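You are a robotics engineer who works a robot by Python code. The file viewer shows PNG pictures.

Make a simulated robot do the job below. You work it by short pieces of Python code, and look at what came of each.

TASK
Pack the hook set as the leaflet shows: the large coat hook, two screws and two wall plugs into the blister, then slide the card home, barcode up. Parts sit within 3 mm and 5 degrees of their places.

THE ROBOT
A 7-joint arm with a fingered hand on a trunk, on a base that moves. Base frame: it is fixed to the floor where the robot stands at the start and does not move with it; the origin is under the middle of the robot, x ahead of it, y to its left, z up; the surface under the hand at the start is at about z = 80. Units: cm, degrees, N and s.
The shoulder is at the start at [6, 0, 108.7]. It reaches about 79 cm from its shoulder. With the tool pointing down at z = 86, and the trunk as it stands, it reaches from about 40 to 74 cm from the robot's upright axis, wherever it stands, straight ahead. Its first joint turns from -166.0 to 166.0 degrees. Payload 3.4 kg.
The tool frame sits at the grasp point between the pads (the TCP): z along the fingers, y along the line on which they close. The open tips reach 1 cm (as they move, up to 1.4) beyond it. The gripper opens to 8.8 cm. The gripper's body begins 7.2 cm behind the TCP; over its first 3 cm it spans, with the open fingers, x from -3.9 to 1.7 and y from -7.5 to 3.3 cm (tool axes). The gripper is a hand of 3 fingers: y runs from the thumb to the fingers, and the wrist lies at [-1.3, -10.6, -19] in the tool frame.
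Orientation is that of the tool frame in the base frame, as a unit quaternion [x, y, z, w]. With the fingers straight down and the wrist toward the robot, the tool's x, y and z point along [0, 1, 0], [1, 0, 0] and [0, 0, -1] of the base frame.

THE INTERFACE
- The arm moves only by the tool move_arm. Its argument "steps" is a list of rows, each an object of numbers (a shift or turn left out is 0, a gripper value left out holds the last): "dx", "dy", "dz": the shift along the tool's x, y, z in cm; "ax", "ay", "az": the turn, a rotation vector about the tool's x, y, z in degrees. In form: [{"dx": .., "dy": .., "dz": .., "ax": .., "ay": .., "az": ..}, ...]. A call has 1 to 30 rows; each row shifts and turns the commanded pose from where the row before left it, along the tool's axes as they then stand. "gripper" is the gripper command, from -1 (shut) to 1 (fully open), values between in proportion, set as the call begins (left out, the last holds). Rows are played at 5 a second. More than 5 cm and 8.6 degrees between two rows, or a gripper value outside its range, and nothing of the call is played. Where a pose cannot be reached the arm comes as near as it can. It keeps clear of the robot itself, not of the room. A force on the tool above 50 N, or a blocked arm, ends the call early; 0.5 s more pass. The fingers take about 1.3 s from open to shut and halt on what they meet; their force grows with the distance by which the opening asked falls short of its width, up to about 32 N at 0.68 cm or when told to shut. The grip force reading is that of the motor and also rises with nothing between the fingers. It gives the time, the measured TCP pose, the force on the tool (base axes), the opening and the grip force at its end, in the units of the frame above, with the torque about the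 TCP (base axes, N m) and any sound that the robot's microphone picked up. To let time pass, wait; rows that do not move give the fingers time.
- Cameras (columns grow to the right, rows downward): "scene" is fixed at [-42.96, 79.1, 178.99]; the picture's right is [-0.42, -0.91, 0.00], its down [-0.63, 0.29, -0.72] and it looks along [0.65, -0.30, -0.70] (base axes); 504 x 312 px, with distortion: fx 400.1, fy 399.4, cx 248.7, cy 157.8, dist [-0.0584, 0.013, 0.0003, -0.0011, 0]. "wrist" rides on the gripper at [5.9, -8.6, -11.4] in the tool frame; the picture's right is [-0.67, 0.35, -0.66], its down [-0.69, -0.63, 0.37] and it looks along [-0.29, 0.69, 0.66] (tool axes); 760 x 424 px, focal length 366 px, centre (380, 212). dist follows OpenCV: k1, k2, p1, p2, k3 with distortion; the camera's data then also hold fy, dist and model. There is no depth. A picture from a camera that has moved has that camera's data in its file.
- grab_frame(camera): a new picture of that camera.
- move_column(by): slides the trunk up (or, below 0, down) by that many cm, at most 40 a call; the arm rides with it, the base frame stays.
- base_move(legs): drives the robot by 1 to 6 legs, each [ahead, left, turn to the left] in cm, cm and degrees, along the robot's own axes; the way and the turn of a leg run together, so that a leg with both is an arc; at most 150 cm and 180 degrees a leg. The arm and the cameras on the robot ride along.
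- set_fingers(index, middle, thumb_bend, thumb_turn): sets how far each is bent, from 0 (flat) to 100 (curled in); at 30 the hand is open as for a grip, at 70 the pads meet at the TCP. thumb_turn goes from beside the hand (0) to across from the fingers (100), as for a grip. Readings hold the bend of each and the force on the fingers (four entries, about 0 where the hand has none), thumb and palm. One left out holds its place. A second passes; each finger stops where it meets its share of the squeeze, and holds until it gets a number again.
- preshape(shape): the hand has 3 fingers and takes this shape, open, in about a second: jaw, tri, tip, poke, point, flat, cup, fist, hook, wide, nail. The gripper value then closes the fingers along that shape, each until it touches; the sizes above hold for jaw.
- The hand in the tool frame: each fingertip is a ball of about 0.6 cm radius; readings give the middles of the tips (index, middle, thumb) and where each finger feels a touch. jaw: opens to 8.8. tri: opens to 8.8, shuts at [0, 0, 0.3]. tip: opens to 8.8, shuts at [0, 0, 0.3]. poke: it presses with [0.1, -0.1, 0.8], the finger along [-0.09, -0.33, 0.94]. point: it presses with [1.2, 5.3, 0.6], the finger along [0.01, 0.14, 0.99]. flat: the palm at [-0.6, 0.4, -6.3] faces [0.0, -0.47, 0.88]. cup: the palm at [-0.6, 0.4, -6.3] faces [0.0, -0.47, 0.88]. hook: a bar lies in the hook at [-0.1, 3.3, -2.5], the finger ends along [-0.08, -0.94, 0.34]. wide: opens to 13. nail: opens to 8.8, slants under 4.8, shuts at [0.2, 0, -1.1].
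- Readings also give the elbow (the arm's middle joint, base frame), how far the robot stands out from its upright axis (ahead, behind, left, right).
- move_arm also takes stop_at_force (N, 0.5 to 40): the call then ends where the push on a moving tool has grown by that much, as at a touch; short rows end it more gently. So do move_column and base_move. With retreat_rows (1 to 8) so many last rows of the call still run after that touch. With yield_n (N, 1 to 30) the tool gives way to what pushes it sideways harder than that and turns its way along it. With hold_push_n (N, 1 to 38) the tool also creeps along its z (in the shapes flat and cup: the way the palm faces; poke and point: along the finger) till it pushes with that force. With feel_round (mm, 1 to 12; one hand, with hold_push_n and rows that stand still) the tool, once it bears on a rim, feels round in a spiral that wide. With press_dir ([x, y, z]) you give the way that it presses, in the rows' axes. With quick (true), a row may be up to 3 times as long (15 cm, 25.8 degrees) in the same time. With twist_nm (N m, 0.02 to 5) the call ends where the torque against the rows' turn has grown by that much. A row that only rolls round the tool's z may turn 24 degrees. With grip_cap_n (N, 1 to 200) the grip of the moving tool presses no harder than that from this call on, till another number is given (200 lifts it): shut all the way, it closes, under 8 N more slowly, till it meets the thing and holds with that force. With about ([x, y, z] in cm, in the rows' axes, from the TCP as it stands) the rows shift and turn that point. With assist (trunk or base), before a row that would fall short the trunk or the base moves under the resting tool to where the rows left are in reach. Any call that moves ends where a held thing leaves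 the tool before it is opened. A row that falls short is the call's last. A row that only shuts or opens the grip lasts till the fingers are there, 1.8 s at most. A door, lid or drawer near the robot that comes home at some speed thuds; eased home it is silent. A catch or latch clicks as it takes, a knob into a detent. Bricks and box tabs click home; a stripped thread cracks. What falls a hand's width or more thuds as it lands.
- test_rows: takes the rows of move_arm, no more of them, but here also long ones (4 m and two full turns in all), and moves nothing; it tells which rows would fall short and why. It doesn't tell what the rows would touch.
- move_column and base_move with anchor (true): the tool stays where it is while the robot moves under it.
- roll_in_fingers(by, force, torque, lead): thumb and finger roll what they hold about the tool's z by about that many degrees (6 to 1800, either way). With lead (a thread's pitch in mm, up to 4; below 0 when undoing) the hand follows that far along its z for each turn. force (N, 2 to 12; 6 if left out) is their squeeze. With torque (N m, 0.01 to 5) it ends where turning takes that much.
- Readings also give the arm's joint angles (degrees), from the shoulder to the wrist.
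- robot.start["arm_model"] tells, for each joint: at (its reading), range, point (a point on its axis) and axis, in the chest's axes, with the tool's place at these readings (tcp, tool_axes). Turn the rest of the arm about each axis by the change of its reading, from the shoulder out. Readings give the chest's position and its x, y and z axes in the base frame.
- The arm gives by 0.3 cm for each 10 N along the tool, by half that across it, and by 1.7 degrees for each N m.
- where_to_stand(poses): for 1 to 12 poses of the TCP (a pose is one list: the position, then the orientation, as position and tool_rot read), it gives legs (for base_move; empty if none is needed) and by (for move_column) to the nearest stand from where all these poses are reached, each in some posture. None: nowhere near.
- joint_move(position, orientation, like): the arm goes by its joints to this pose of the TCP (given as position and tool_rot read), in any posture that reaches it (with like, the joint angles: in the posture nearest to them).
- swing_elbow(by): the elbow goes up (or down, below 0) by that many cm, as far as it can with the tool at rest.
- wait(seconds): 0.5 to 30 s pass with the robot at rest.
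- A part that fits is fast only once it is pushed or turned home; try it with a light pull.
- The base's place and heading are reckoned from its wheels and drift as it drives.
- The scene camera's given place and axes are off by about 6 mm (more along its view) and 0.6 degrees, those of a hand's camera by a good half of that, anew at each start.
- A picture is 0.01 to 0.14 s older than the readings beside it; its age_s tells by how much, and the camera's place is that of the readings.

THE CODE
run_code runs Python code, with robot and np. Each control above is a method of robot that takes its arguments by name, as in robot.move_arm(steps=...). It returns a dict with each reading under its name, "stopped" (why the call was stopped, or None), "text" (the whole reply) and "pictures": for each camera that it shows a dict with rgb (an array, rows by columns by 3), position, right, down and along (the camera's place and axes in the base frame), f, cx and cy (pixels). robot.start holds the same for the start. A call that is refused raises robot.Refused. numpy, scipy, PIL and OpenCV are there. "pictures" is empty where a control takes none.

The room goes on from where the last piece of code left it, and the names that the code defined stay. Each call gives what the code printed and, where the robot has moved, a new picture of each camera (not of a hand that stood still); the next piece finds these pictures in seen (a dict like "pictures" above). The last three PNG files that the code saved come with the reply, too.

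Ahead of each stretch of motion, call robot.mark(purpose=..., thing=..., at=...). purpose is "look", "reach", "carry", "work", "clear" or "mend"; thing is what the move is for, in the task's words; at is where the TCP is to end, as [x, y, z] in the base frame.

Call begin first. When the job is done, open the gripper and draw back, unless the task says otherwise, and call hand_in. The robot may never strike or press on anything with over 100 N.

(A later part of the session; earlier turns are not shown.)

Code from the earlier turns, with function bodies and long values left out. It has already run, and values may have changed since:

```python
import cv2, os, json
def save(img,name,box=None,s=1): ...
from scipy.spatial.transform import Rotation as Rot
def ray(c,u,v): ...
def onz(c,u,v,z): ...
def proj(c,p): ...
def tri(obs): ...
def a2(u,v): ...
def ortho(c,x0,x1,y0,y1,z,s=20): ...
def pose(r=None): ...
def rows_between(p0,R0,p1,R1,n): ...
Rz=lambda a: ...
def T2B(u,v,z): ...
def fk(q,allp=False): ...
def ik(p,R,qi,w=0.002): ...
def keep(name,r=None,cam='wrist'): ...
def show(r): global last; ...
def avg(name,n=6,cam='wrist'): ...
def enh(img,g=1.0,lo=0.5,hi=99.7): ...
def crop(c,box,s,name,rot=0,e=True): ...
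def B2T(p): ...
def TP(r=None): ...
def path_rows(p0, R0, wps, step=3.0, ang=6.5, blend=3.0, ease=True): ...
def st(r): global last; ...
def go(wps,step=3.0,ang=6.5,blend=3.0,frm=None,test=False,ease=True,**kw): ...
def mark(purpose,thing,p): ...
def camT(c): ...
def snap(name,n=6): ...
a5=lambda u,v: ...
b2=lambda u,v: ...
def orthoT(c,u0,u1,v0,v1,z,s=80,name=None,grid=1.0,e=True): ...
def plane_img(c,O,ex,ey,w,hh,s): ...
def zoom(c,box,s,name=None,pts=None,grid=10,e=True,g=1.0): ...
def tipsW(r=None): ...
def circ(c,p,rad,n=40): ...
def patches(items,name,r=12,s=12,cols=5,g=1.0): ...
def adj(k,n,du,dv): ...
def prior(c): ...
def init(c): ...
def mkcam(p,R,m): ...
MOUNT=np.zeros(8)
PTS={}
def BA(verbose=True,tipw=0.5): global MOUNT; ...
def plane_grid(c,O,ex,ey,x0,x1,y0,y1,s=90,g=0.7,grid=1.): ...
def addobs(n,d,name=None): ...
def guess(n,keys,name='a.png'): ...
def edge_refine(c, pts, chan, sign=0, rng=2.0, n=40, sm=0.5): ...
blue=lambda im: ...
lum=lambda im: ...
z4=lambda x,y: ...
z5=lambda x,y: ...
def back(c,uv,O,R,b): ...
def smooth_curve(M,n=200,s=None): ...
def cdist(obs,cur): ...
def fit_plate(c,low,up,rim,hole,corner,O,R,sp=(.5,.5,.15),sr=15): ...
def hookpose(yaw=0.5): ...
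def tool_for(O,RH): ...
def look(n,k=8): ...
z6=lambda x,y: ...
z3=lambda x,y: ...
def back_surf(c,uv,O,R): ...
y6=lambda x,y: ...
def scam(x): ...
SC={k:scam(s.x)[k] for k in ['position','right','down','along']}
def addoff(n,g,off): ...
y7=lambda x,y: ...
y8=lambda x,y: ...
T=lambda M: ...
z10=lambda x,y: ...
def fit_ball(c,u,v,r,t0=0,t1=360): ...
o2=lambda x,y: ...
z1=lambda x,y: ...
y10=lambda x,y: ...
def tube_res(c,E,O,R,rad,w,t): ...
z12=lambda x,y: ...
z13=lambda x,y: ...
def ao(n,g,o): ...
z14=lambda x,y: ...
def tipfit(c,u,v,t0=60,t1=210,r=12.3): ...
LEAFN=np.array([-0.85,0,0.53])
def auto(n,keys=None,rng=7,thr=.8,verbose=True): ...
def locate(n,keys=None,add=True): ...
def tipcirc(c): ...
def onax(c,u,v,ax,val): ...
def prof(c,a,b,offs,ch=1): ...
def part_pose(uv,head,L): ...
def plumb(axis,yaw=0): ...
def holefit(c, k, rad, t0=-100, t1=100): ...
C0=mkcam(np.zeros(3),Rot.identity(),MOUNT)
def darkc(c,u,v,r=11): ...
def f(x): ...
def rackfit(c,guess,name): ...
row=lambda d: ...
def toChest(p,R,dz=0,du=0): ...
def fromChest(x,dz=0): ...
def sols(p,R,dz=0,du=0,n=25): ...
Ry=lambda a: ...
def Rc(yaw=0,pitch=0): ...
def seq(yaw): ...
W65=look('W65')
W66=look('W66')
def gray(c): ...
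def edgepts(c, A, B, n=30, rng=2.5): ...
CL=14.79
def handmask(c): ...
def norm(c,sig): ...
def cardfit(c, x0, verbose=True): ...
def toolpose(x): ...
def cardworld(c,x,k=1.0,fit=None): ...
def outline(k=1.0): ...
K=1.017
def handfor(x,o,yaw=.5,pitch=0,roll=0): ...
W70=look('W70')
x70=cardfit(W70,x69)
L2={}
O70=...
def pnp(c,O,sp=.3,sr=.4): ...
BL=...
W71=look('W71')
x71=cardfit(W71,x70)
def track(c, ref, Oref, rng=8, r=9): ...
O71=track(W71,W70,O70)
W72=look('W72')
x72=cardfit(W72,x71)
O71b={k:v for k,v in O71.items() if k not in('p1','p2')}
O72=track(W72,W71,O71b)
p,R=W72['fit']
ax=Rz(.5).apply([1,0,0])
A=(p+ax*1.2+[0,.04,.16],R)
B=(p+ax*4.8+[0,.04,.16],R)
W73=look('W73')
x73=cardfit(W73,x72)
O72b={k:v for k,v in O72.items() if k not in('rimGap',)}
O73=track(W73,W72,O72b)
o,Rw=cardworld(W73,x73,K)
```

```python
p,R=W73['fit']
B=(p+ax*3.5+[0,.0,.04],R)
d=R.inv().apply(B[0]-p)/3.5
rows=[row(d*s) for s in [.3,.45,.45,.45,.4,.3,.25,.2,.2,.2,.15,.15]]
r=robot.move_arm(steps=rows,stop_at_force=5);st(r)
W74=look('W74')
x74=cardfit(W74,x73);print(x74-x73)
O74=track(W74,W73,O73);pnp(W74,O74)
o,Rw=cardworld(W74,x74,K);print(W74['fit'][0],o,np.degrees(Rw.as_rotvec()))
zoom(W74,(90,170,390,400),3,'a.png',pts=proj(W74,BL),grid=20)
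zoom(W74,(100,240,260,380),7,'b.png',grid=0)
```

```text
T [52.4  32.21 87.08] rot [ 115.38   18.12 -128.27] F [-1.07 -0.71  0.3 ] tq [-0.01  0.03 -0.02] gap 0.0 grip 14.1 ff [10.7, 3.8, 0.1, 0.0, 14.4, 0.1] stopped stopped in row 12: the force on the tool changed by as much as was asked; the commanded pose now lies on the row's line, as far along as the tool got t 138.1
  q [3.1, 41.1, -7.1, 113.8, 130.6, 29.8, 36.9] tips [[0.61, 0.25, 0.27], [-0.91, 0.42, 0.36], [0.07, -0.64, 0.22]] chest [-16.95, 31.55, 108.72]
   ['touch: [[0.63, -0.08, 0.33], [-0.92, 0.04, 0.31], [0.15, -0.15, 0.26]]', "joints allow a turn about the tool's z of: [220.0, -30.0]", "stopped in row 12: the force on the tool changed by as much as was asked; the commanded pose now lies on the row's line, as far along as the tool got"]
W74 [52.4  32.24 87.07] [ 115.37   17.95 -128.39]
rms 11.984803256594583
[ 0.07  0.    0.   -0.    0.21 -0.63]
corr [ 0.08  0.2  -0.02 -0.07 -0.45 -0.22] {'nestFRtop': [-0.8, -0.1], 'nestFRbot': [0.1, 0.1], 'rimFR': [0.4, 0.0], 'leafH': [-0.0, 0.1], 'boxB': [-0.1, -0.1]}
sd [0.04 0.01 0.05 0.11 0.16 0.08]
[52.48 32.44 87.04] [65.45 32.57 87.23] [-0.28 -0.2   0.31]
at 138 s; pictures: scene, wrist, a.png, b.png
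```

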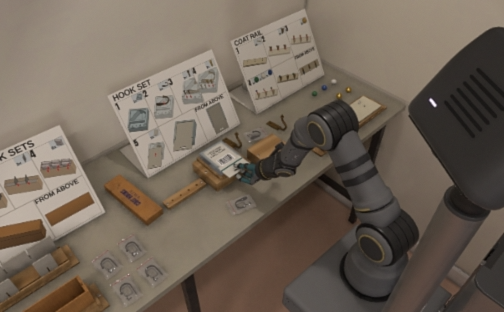

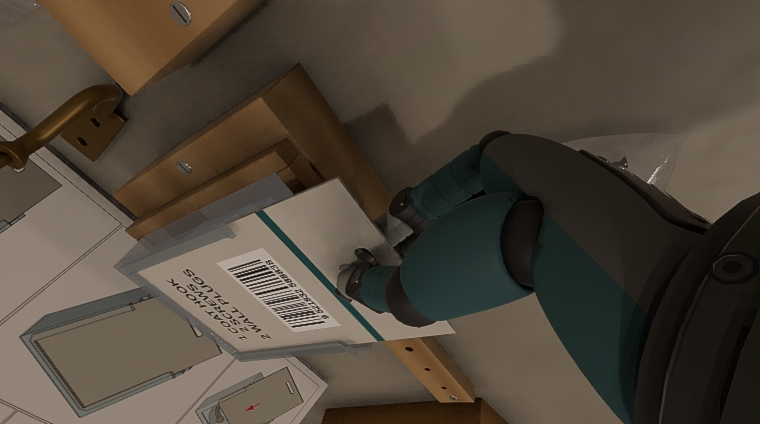

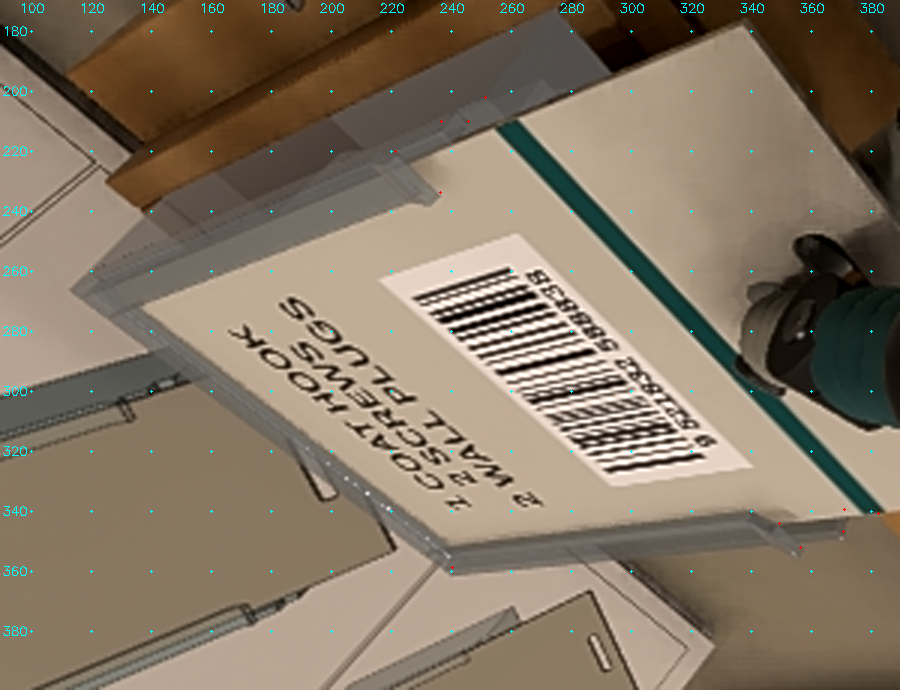

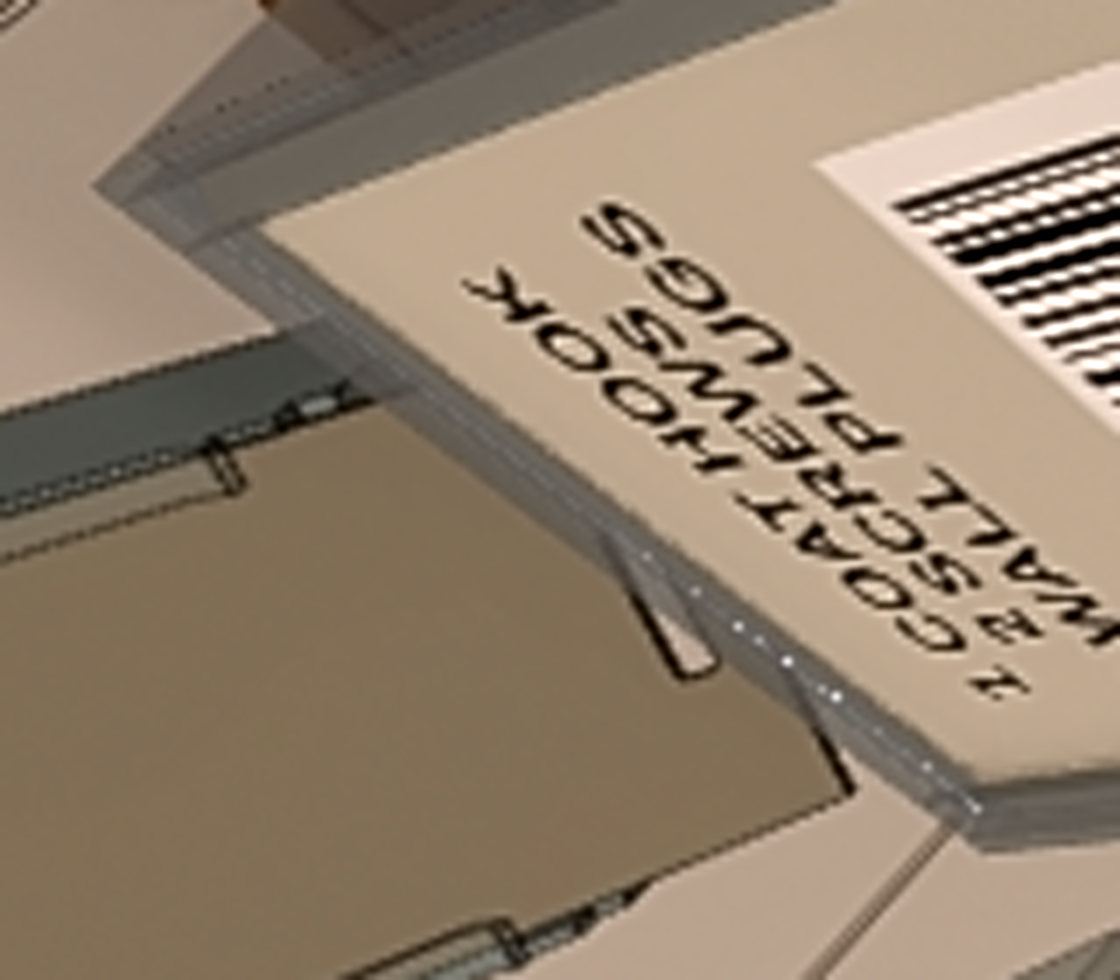

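```python
tk,Rk=toolpose(x74)
far=np.c_[np.zeros(25),np.linspace(-3.97,3.97,25),np.zeros(25)]
pts=proj(C0,tk+Rk.apply(np.r_[far,outline()]))
zoom(W74,(105,245,185,320),13,'a.png',pts=pts,grid=10)
print('back outer corner R top',onz(W74,112.8,266.2,87.4),onz(W74,112.8,266.2,87.13),'L',onz(W74,240.3,361.2,87.45))
print('visible card boundary',onz(W74,136.5,272,87.4),onz(W74,238.5,351,87.4))
print('lips',onz(W74,235.6,234.7,87.65))
orthoT(W74,52,68,26,39,87.25,60,'b.png')
orthoT(W65,63.5,67,30,38,87.13,110,'c.png')
```

```text
back outer corner R top [65.89 27.74 87.4 ] [66.58 27.86 87.13] L [65.63 37.33 87.45]
visible card boundary [64.68 28.56 87.4 ] [64.71 36.3  87.4 ]
lips [55.88 28.39 87.65]
at 138 s; pictures: a.png, b.png, c.png
```

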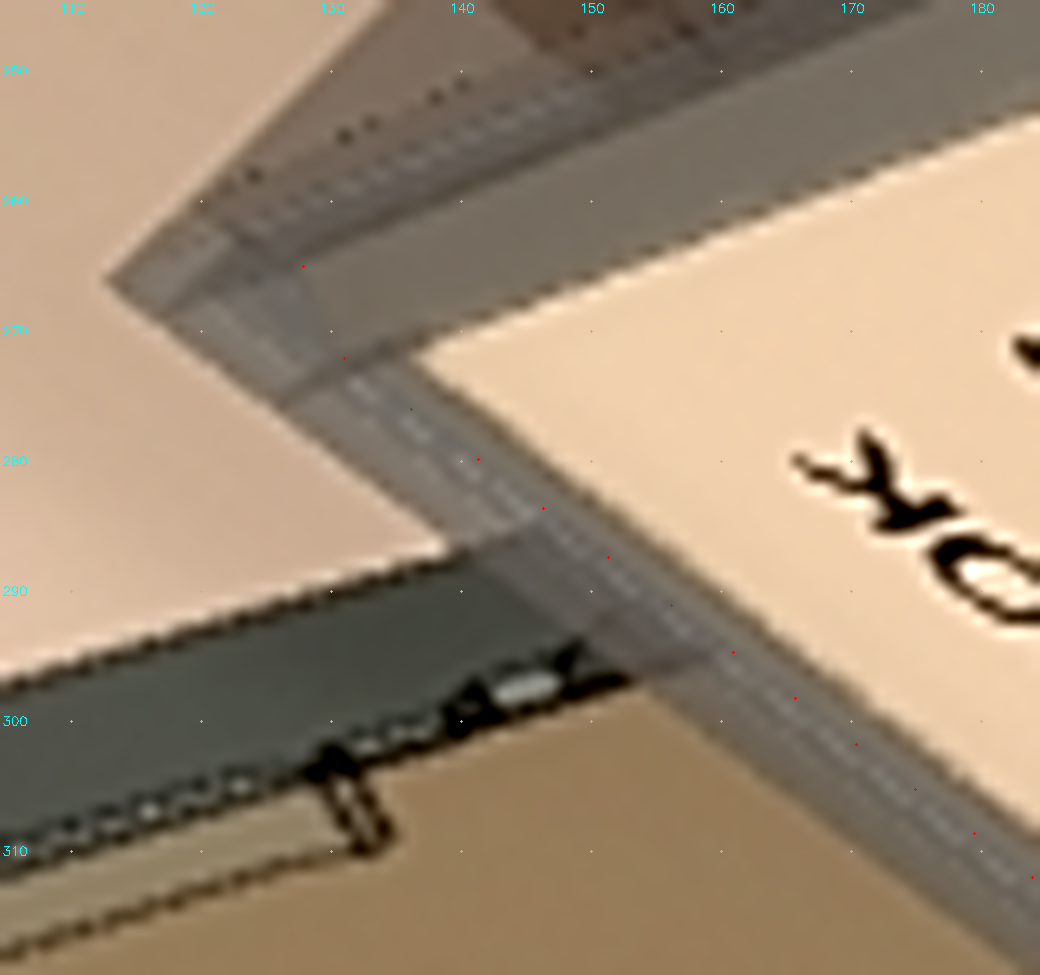

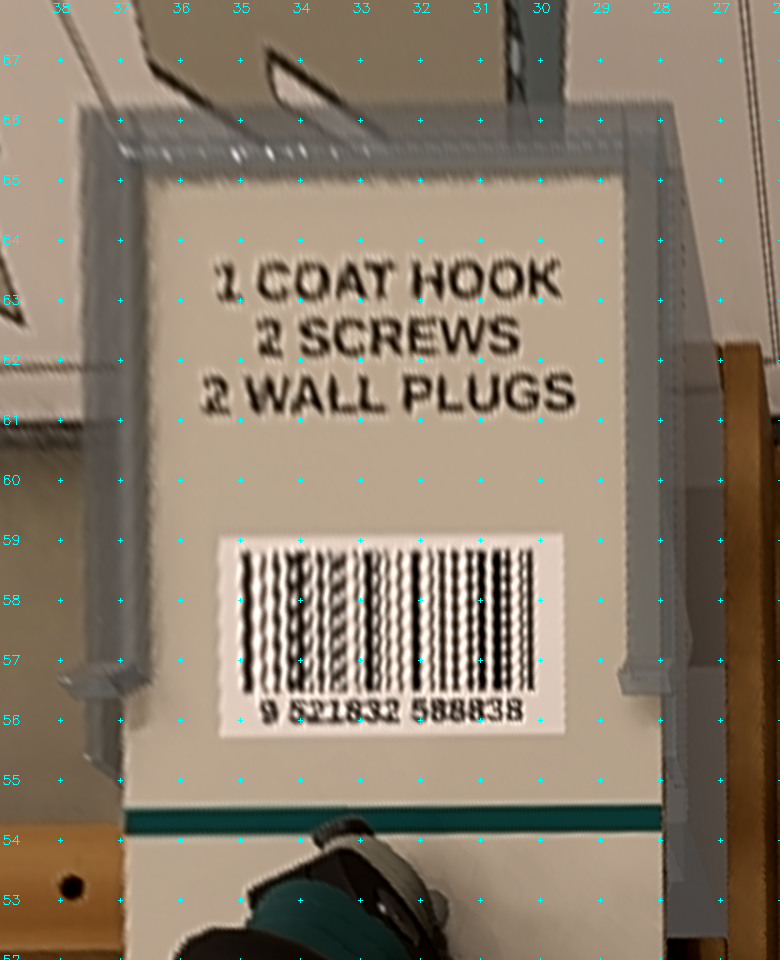

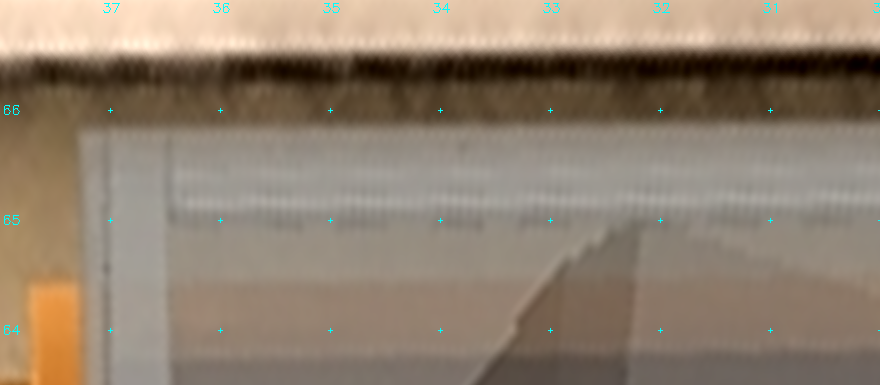

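```python
p,R=W74['fit']
end=p-ax*5.0
mark('clear','card',end)
r=robot.move_arm(steps=[{},{}],gripper=-0.7);st(r)
if max(r['finger forces'])<1:
    r=go([(end,R)],step=1.3,frm=(p,R))
W75=look('W75')
O75=track(W75,W72,O72b);pnp(W75,O75)
p5,R5=W75['fit'];o74,Rw74=cardworld(W74,x74,1.0)
x75=cardfit(W75,np.r_[R5.inv().apply(o74-p5),np.degrees((R5.inv()*Rw74).as_rotvec())])
o,Rw=cardworld(W75,x75,K);print(W75['fit'][0],o,np.degrees(Rw.as_rotvec()))
orthoT(W75,49,68,26,39,87.25,55,'b.png')
```

```text
T [52.37 32.36 87.1 ] rot [ 115.37   18.12 -128.15] F [-0.27 -1.17 -0.6 ] tq [0.03 0.03 0.02] gap 1.29 grip 0.0 ff [0.0, 0.0, 0.0, 0.1, 0.0, 0.0] stopped None t 139.6
  q [3.2, 41.2, -7.1, 113.6, 130.4, 29.8, 37.0] tips [[0.47, 1.29, 0.37], [-0.93, 1.25, 0.34], [0.01, -1.33, 0.32]] chest [-16.93, 31.56, 108.72]
   ['mean force: [-0.68, -0.38, -0.02]', "joints allow a turn about the tool's z of: [220.0, -30.0]"]
T [47.56 32.08 87.13] rot [ 115.32   18.03 -128.46] F [ 0.66  0.1  -0.3 ] tq [-0.03  0.01 -0.01] gap 1.23 grip 0.0 ff [0.0, 0.1, 0.0, 0.1, 0.1, 0.0] stopped None t 141.1
  q [2.0, 36.0, -9.8, 125.5, 135.5, 35.3, 29.9] tips [[0.5, 1.23, 0.32], [-0.93, 1.25, 0.34], [0.01, -1.33, 0.32]] chest [-16.94, 31.55, 108.72]
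   ["joints allow a turn about the tool's z of: [230.0, -20.0]"]
W75 [47.58 32.07 87.13] [ 115.31   17.96 -128.46]
corr [ 0.07  0.17 -0.   -0.06 -0.37 -0.09] {'nestFRtop': [-0.7, -0.1], 'nestFRbot': [0.4, 0.2], 'rimFR': [0.2, 0.1], 'hx1': [-0.2, -0.5], 'leafH': [-0.3, 0.2], 'boxB': [0.5, 0.0]}
sd [0.07 0.02 0.06 0.12 0.18 0.11]
rms 12.314747200697674
[47.65 32.24 87.12] [65.56 32.62 87.17] [-0.18 -0.52  0.44]
at 141 s; pictures: scene, wrist, b.png
```

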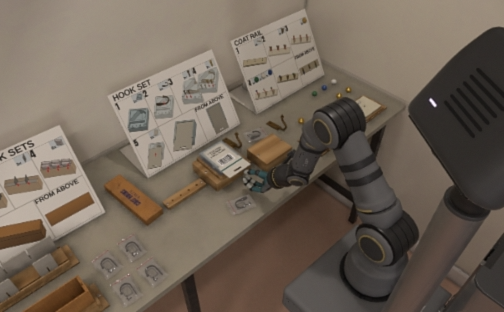

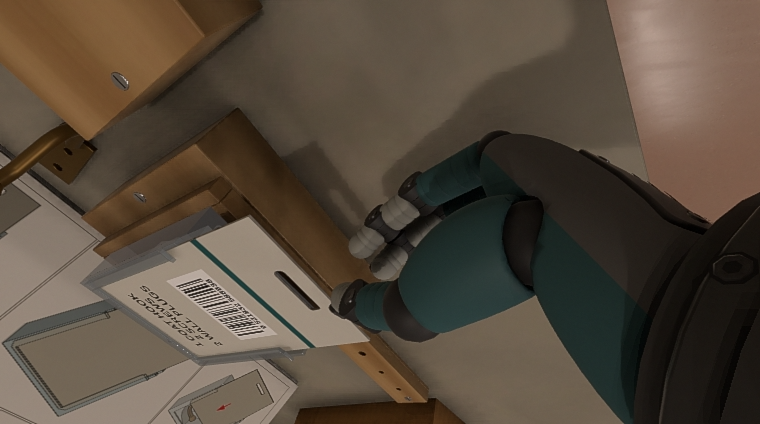

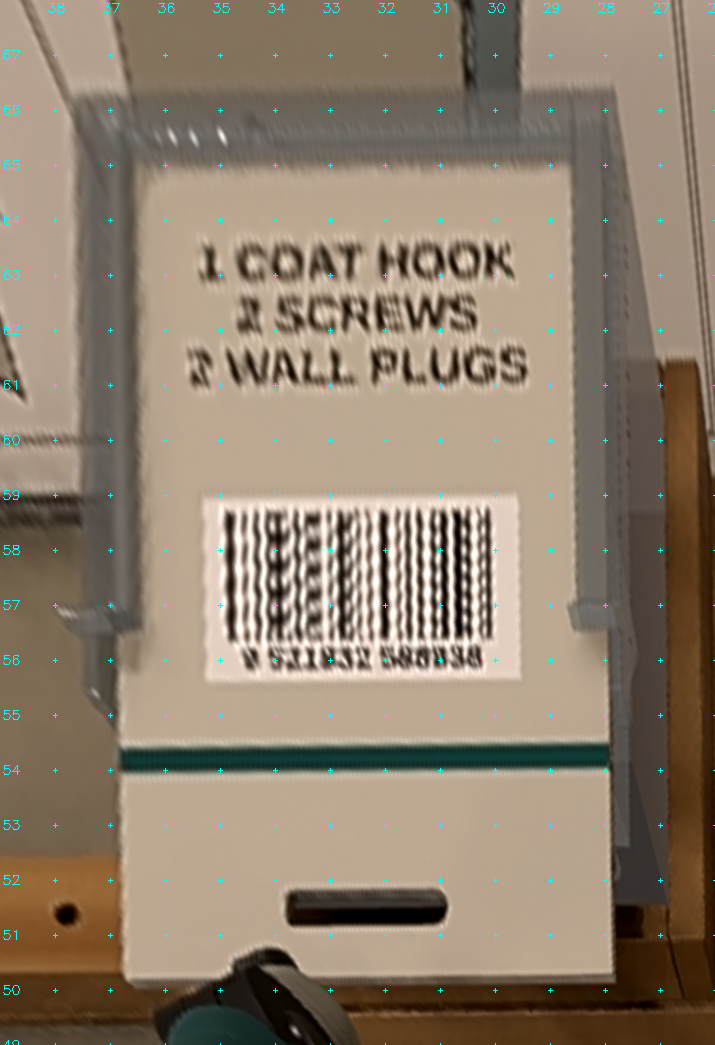

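```python
p,R=W75['fit']
end=np.array([44.0,30.5,98.0]);Re=Ry(12)*R
mark('clear','card',end)
r=go([(p+[-1.8,0,3.0],R),(end,Re)],step=2.8,blend=2,frm=(p,R),gripper=-0.3)
r=robot.move_arm(steps=[{}],gripper=1);st(r)
W76=look('W76')
S5=camT(avg('S5',12,'scene'));S5.update(SC)
a=zoom(S5,(90,90,400,312),3,None,grid=0,e=False)
s0=dict(robot.start['pictures']['scene']);b=zoom(s0,(90,90,400,312),3,None,grid=0,e=False)
save(a,'a.png');save(b,'b.png')
zoom(W76,(60,100,400,400),3,'c.png',grid=0)
```

```text
T [43.84 30.56 97.83] rot [ 101.77   19.31 -140.43] F [ 0.6  -0.09  0.  ] tq [0.02 0.02 0.03] gap 2.96 grip 0.1 ff [0.1, 0.0, 0.1, 0.0, 0.0, 0.1] stopped None t 142.8
  q [5.6, 8.4, -9.6, 128.3, 61.2, 25.5, 102.5] tips [[0.51, 2.09, 0.28], [-0.89, 2.1, 0.35], [-0.06, -2.22, 0.32]] chest [-16.96, 31.55, 108.72]
   ["joints allow a turn about the tool's z of: [250.0, -360.0]"]
T [43.83 30.57 97.81] rot [ 101.77   19.31 -140.43] F [-0.06 -0.51 -0.4 ] tq [-0.01  0.   -0.01] gap 8.02 grip 0.0 ff [0.0, 0.0, 0.0, 0.0, 0.0, 0.1] stopped None t 148.0
  q [5.6, 8.4, -9.6, 128.3, 61.3, 25.5, 102.4] tips [[0.62, 4.94, 0.16], [-0.95, 5.01, 0.29], [0.07, -5.0, 0.07]] chest [-16.96, 31.55, 108.72]
   ['mean force: [0.02, -0.08, 0.07]', "joints allow a turn about the tool's z of: [250.0, -360.0]"]
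W76 [43.87 30.56 97.79] [ 101.74   19.31 -140.43]
at 150 s; pictures: scene, wrist, a.png, b.png, c.png
```

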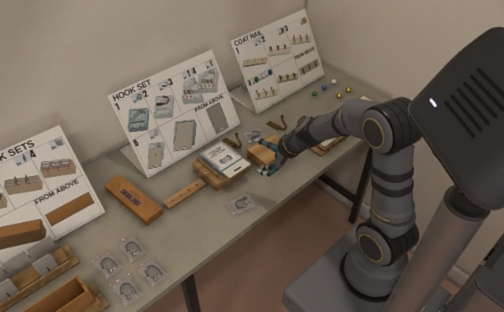

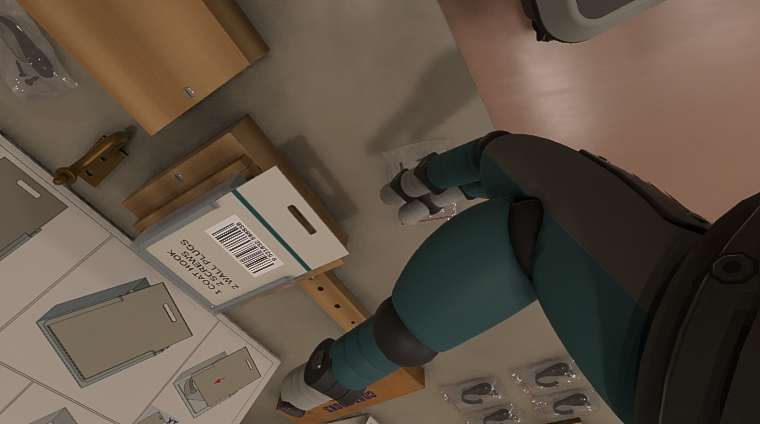

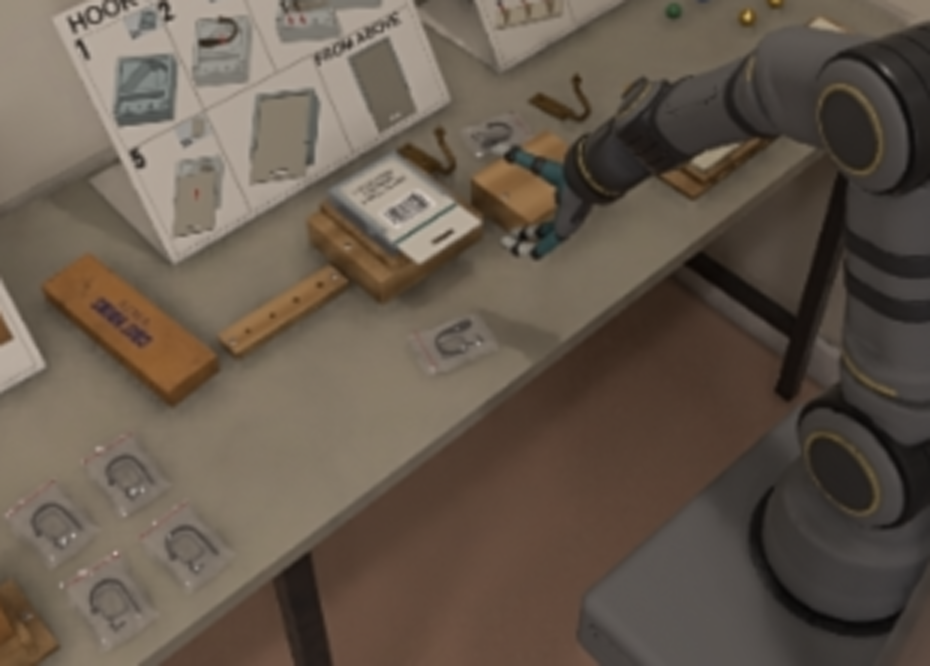

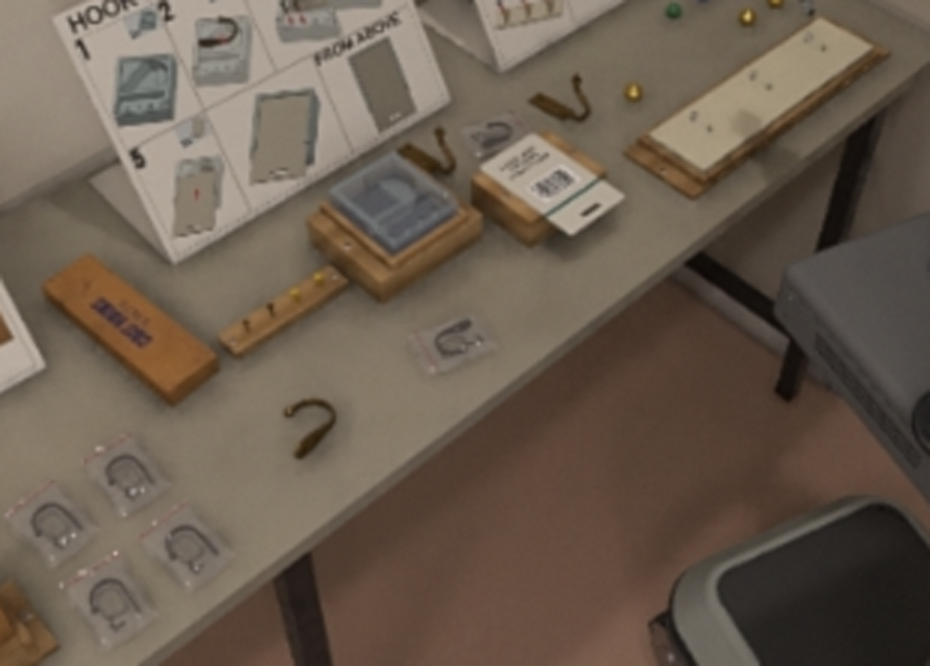

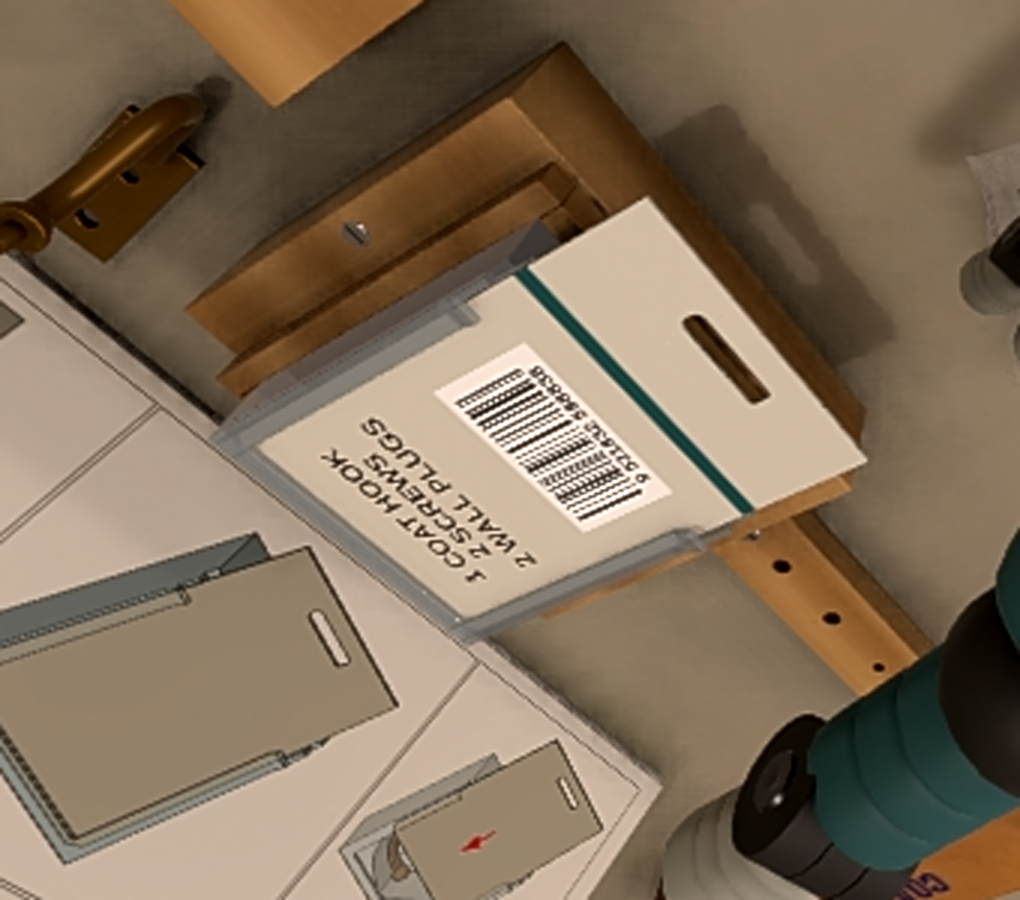

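```python
orthoT(W76,49,68,26,39,87.25,45,'a.png')
zoom(W66,(0,305,175,424),7,'b.png',grid=10)
print(LEAFN)
```

```text
(c, O, ex, ey, w, hh, s)
[-0.85  0.    0.53]
at 150 s; pictures: a.png, b.png
```

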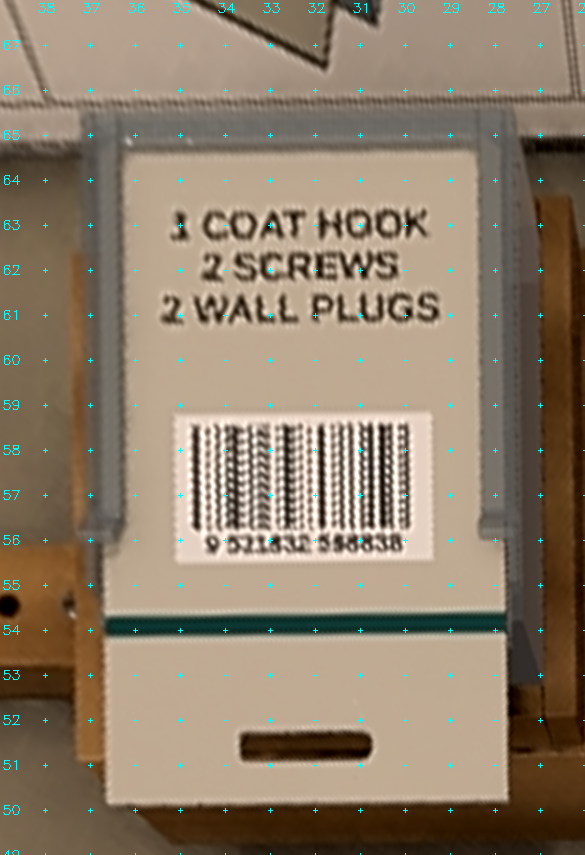

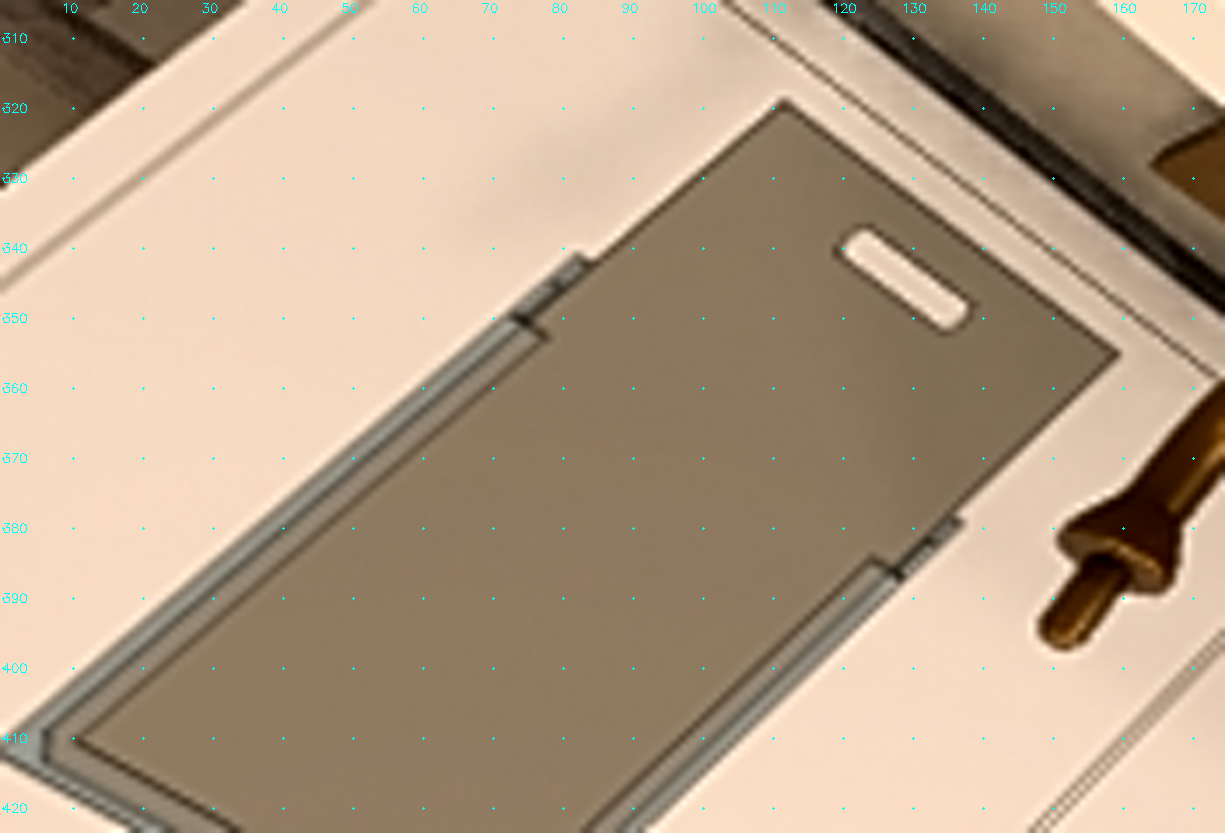

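```python
def onleaf(c,u,v):
    o_,d_=ray(c,u,v);return o_+d_*((PTS['leafL']-o_)@LEAFN)/(d_@LEAFN)
n_,f_,b_=onleaf(W66,111.7,319),onleaf(W66,84.3,342.4),onleaf(W66,0.5,412.3)
print('leaflet overhang',np.linalg.norm(n_-f_)/np.linalg.norm(f_-b_)*11.25,' real',54.41+.05-(65.47-CL*K))
```

```text
leaflet overhang 4.204087469743928  real 4.031429999999993
at 150 s; pictures: none, as the robot has not moved
```

Request:
hand_in()

```text
Handed in.
```

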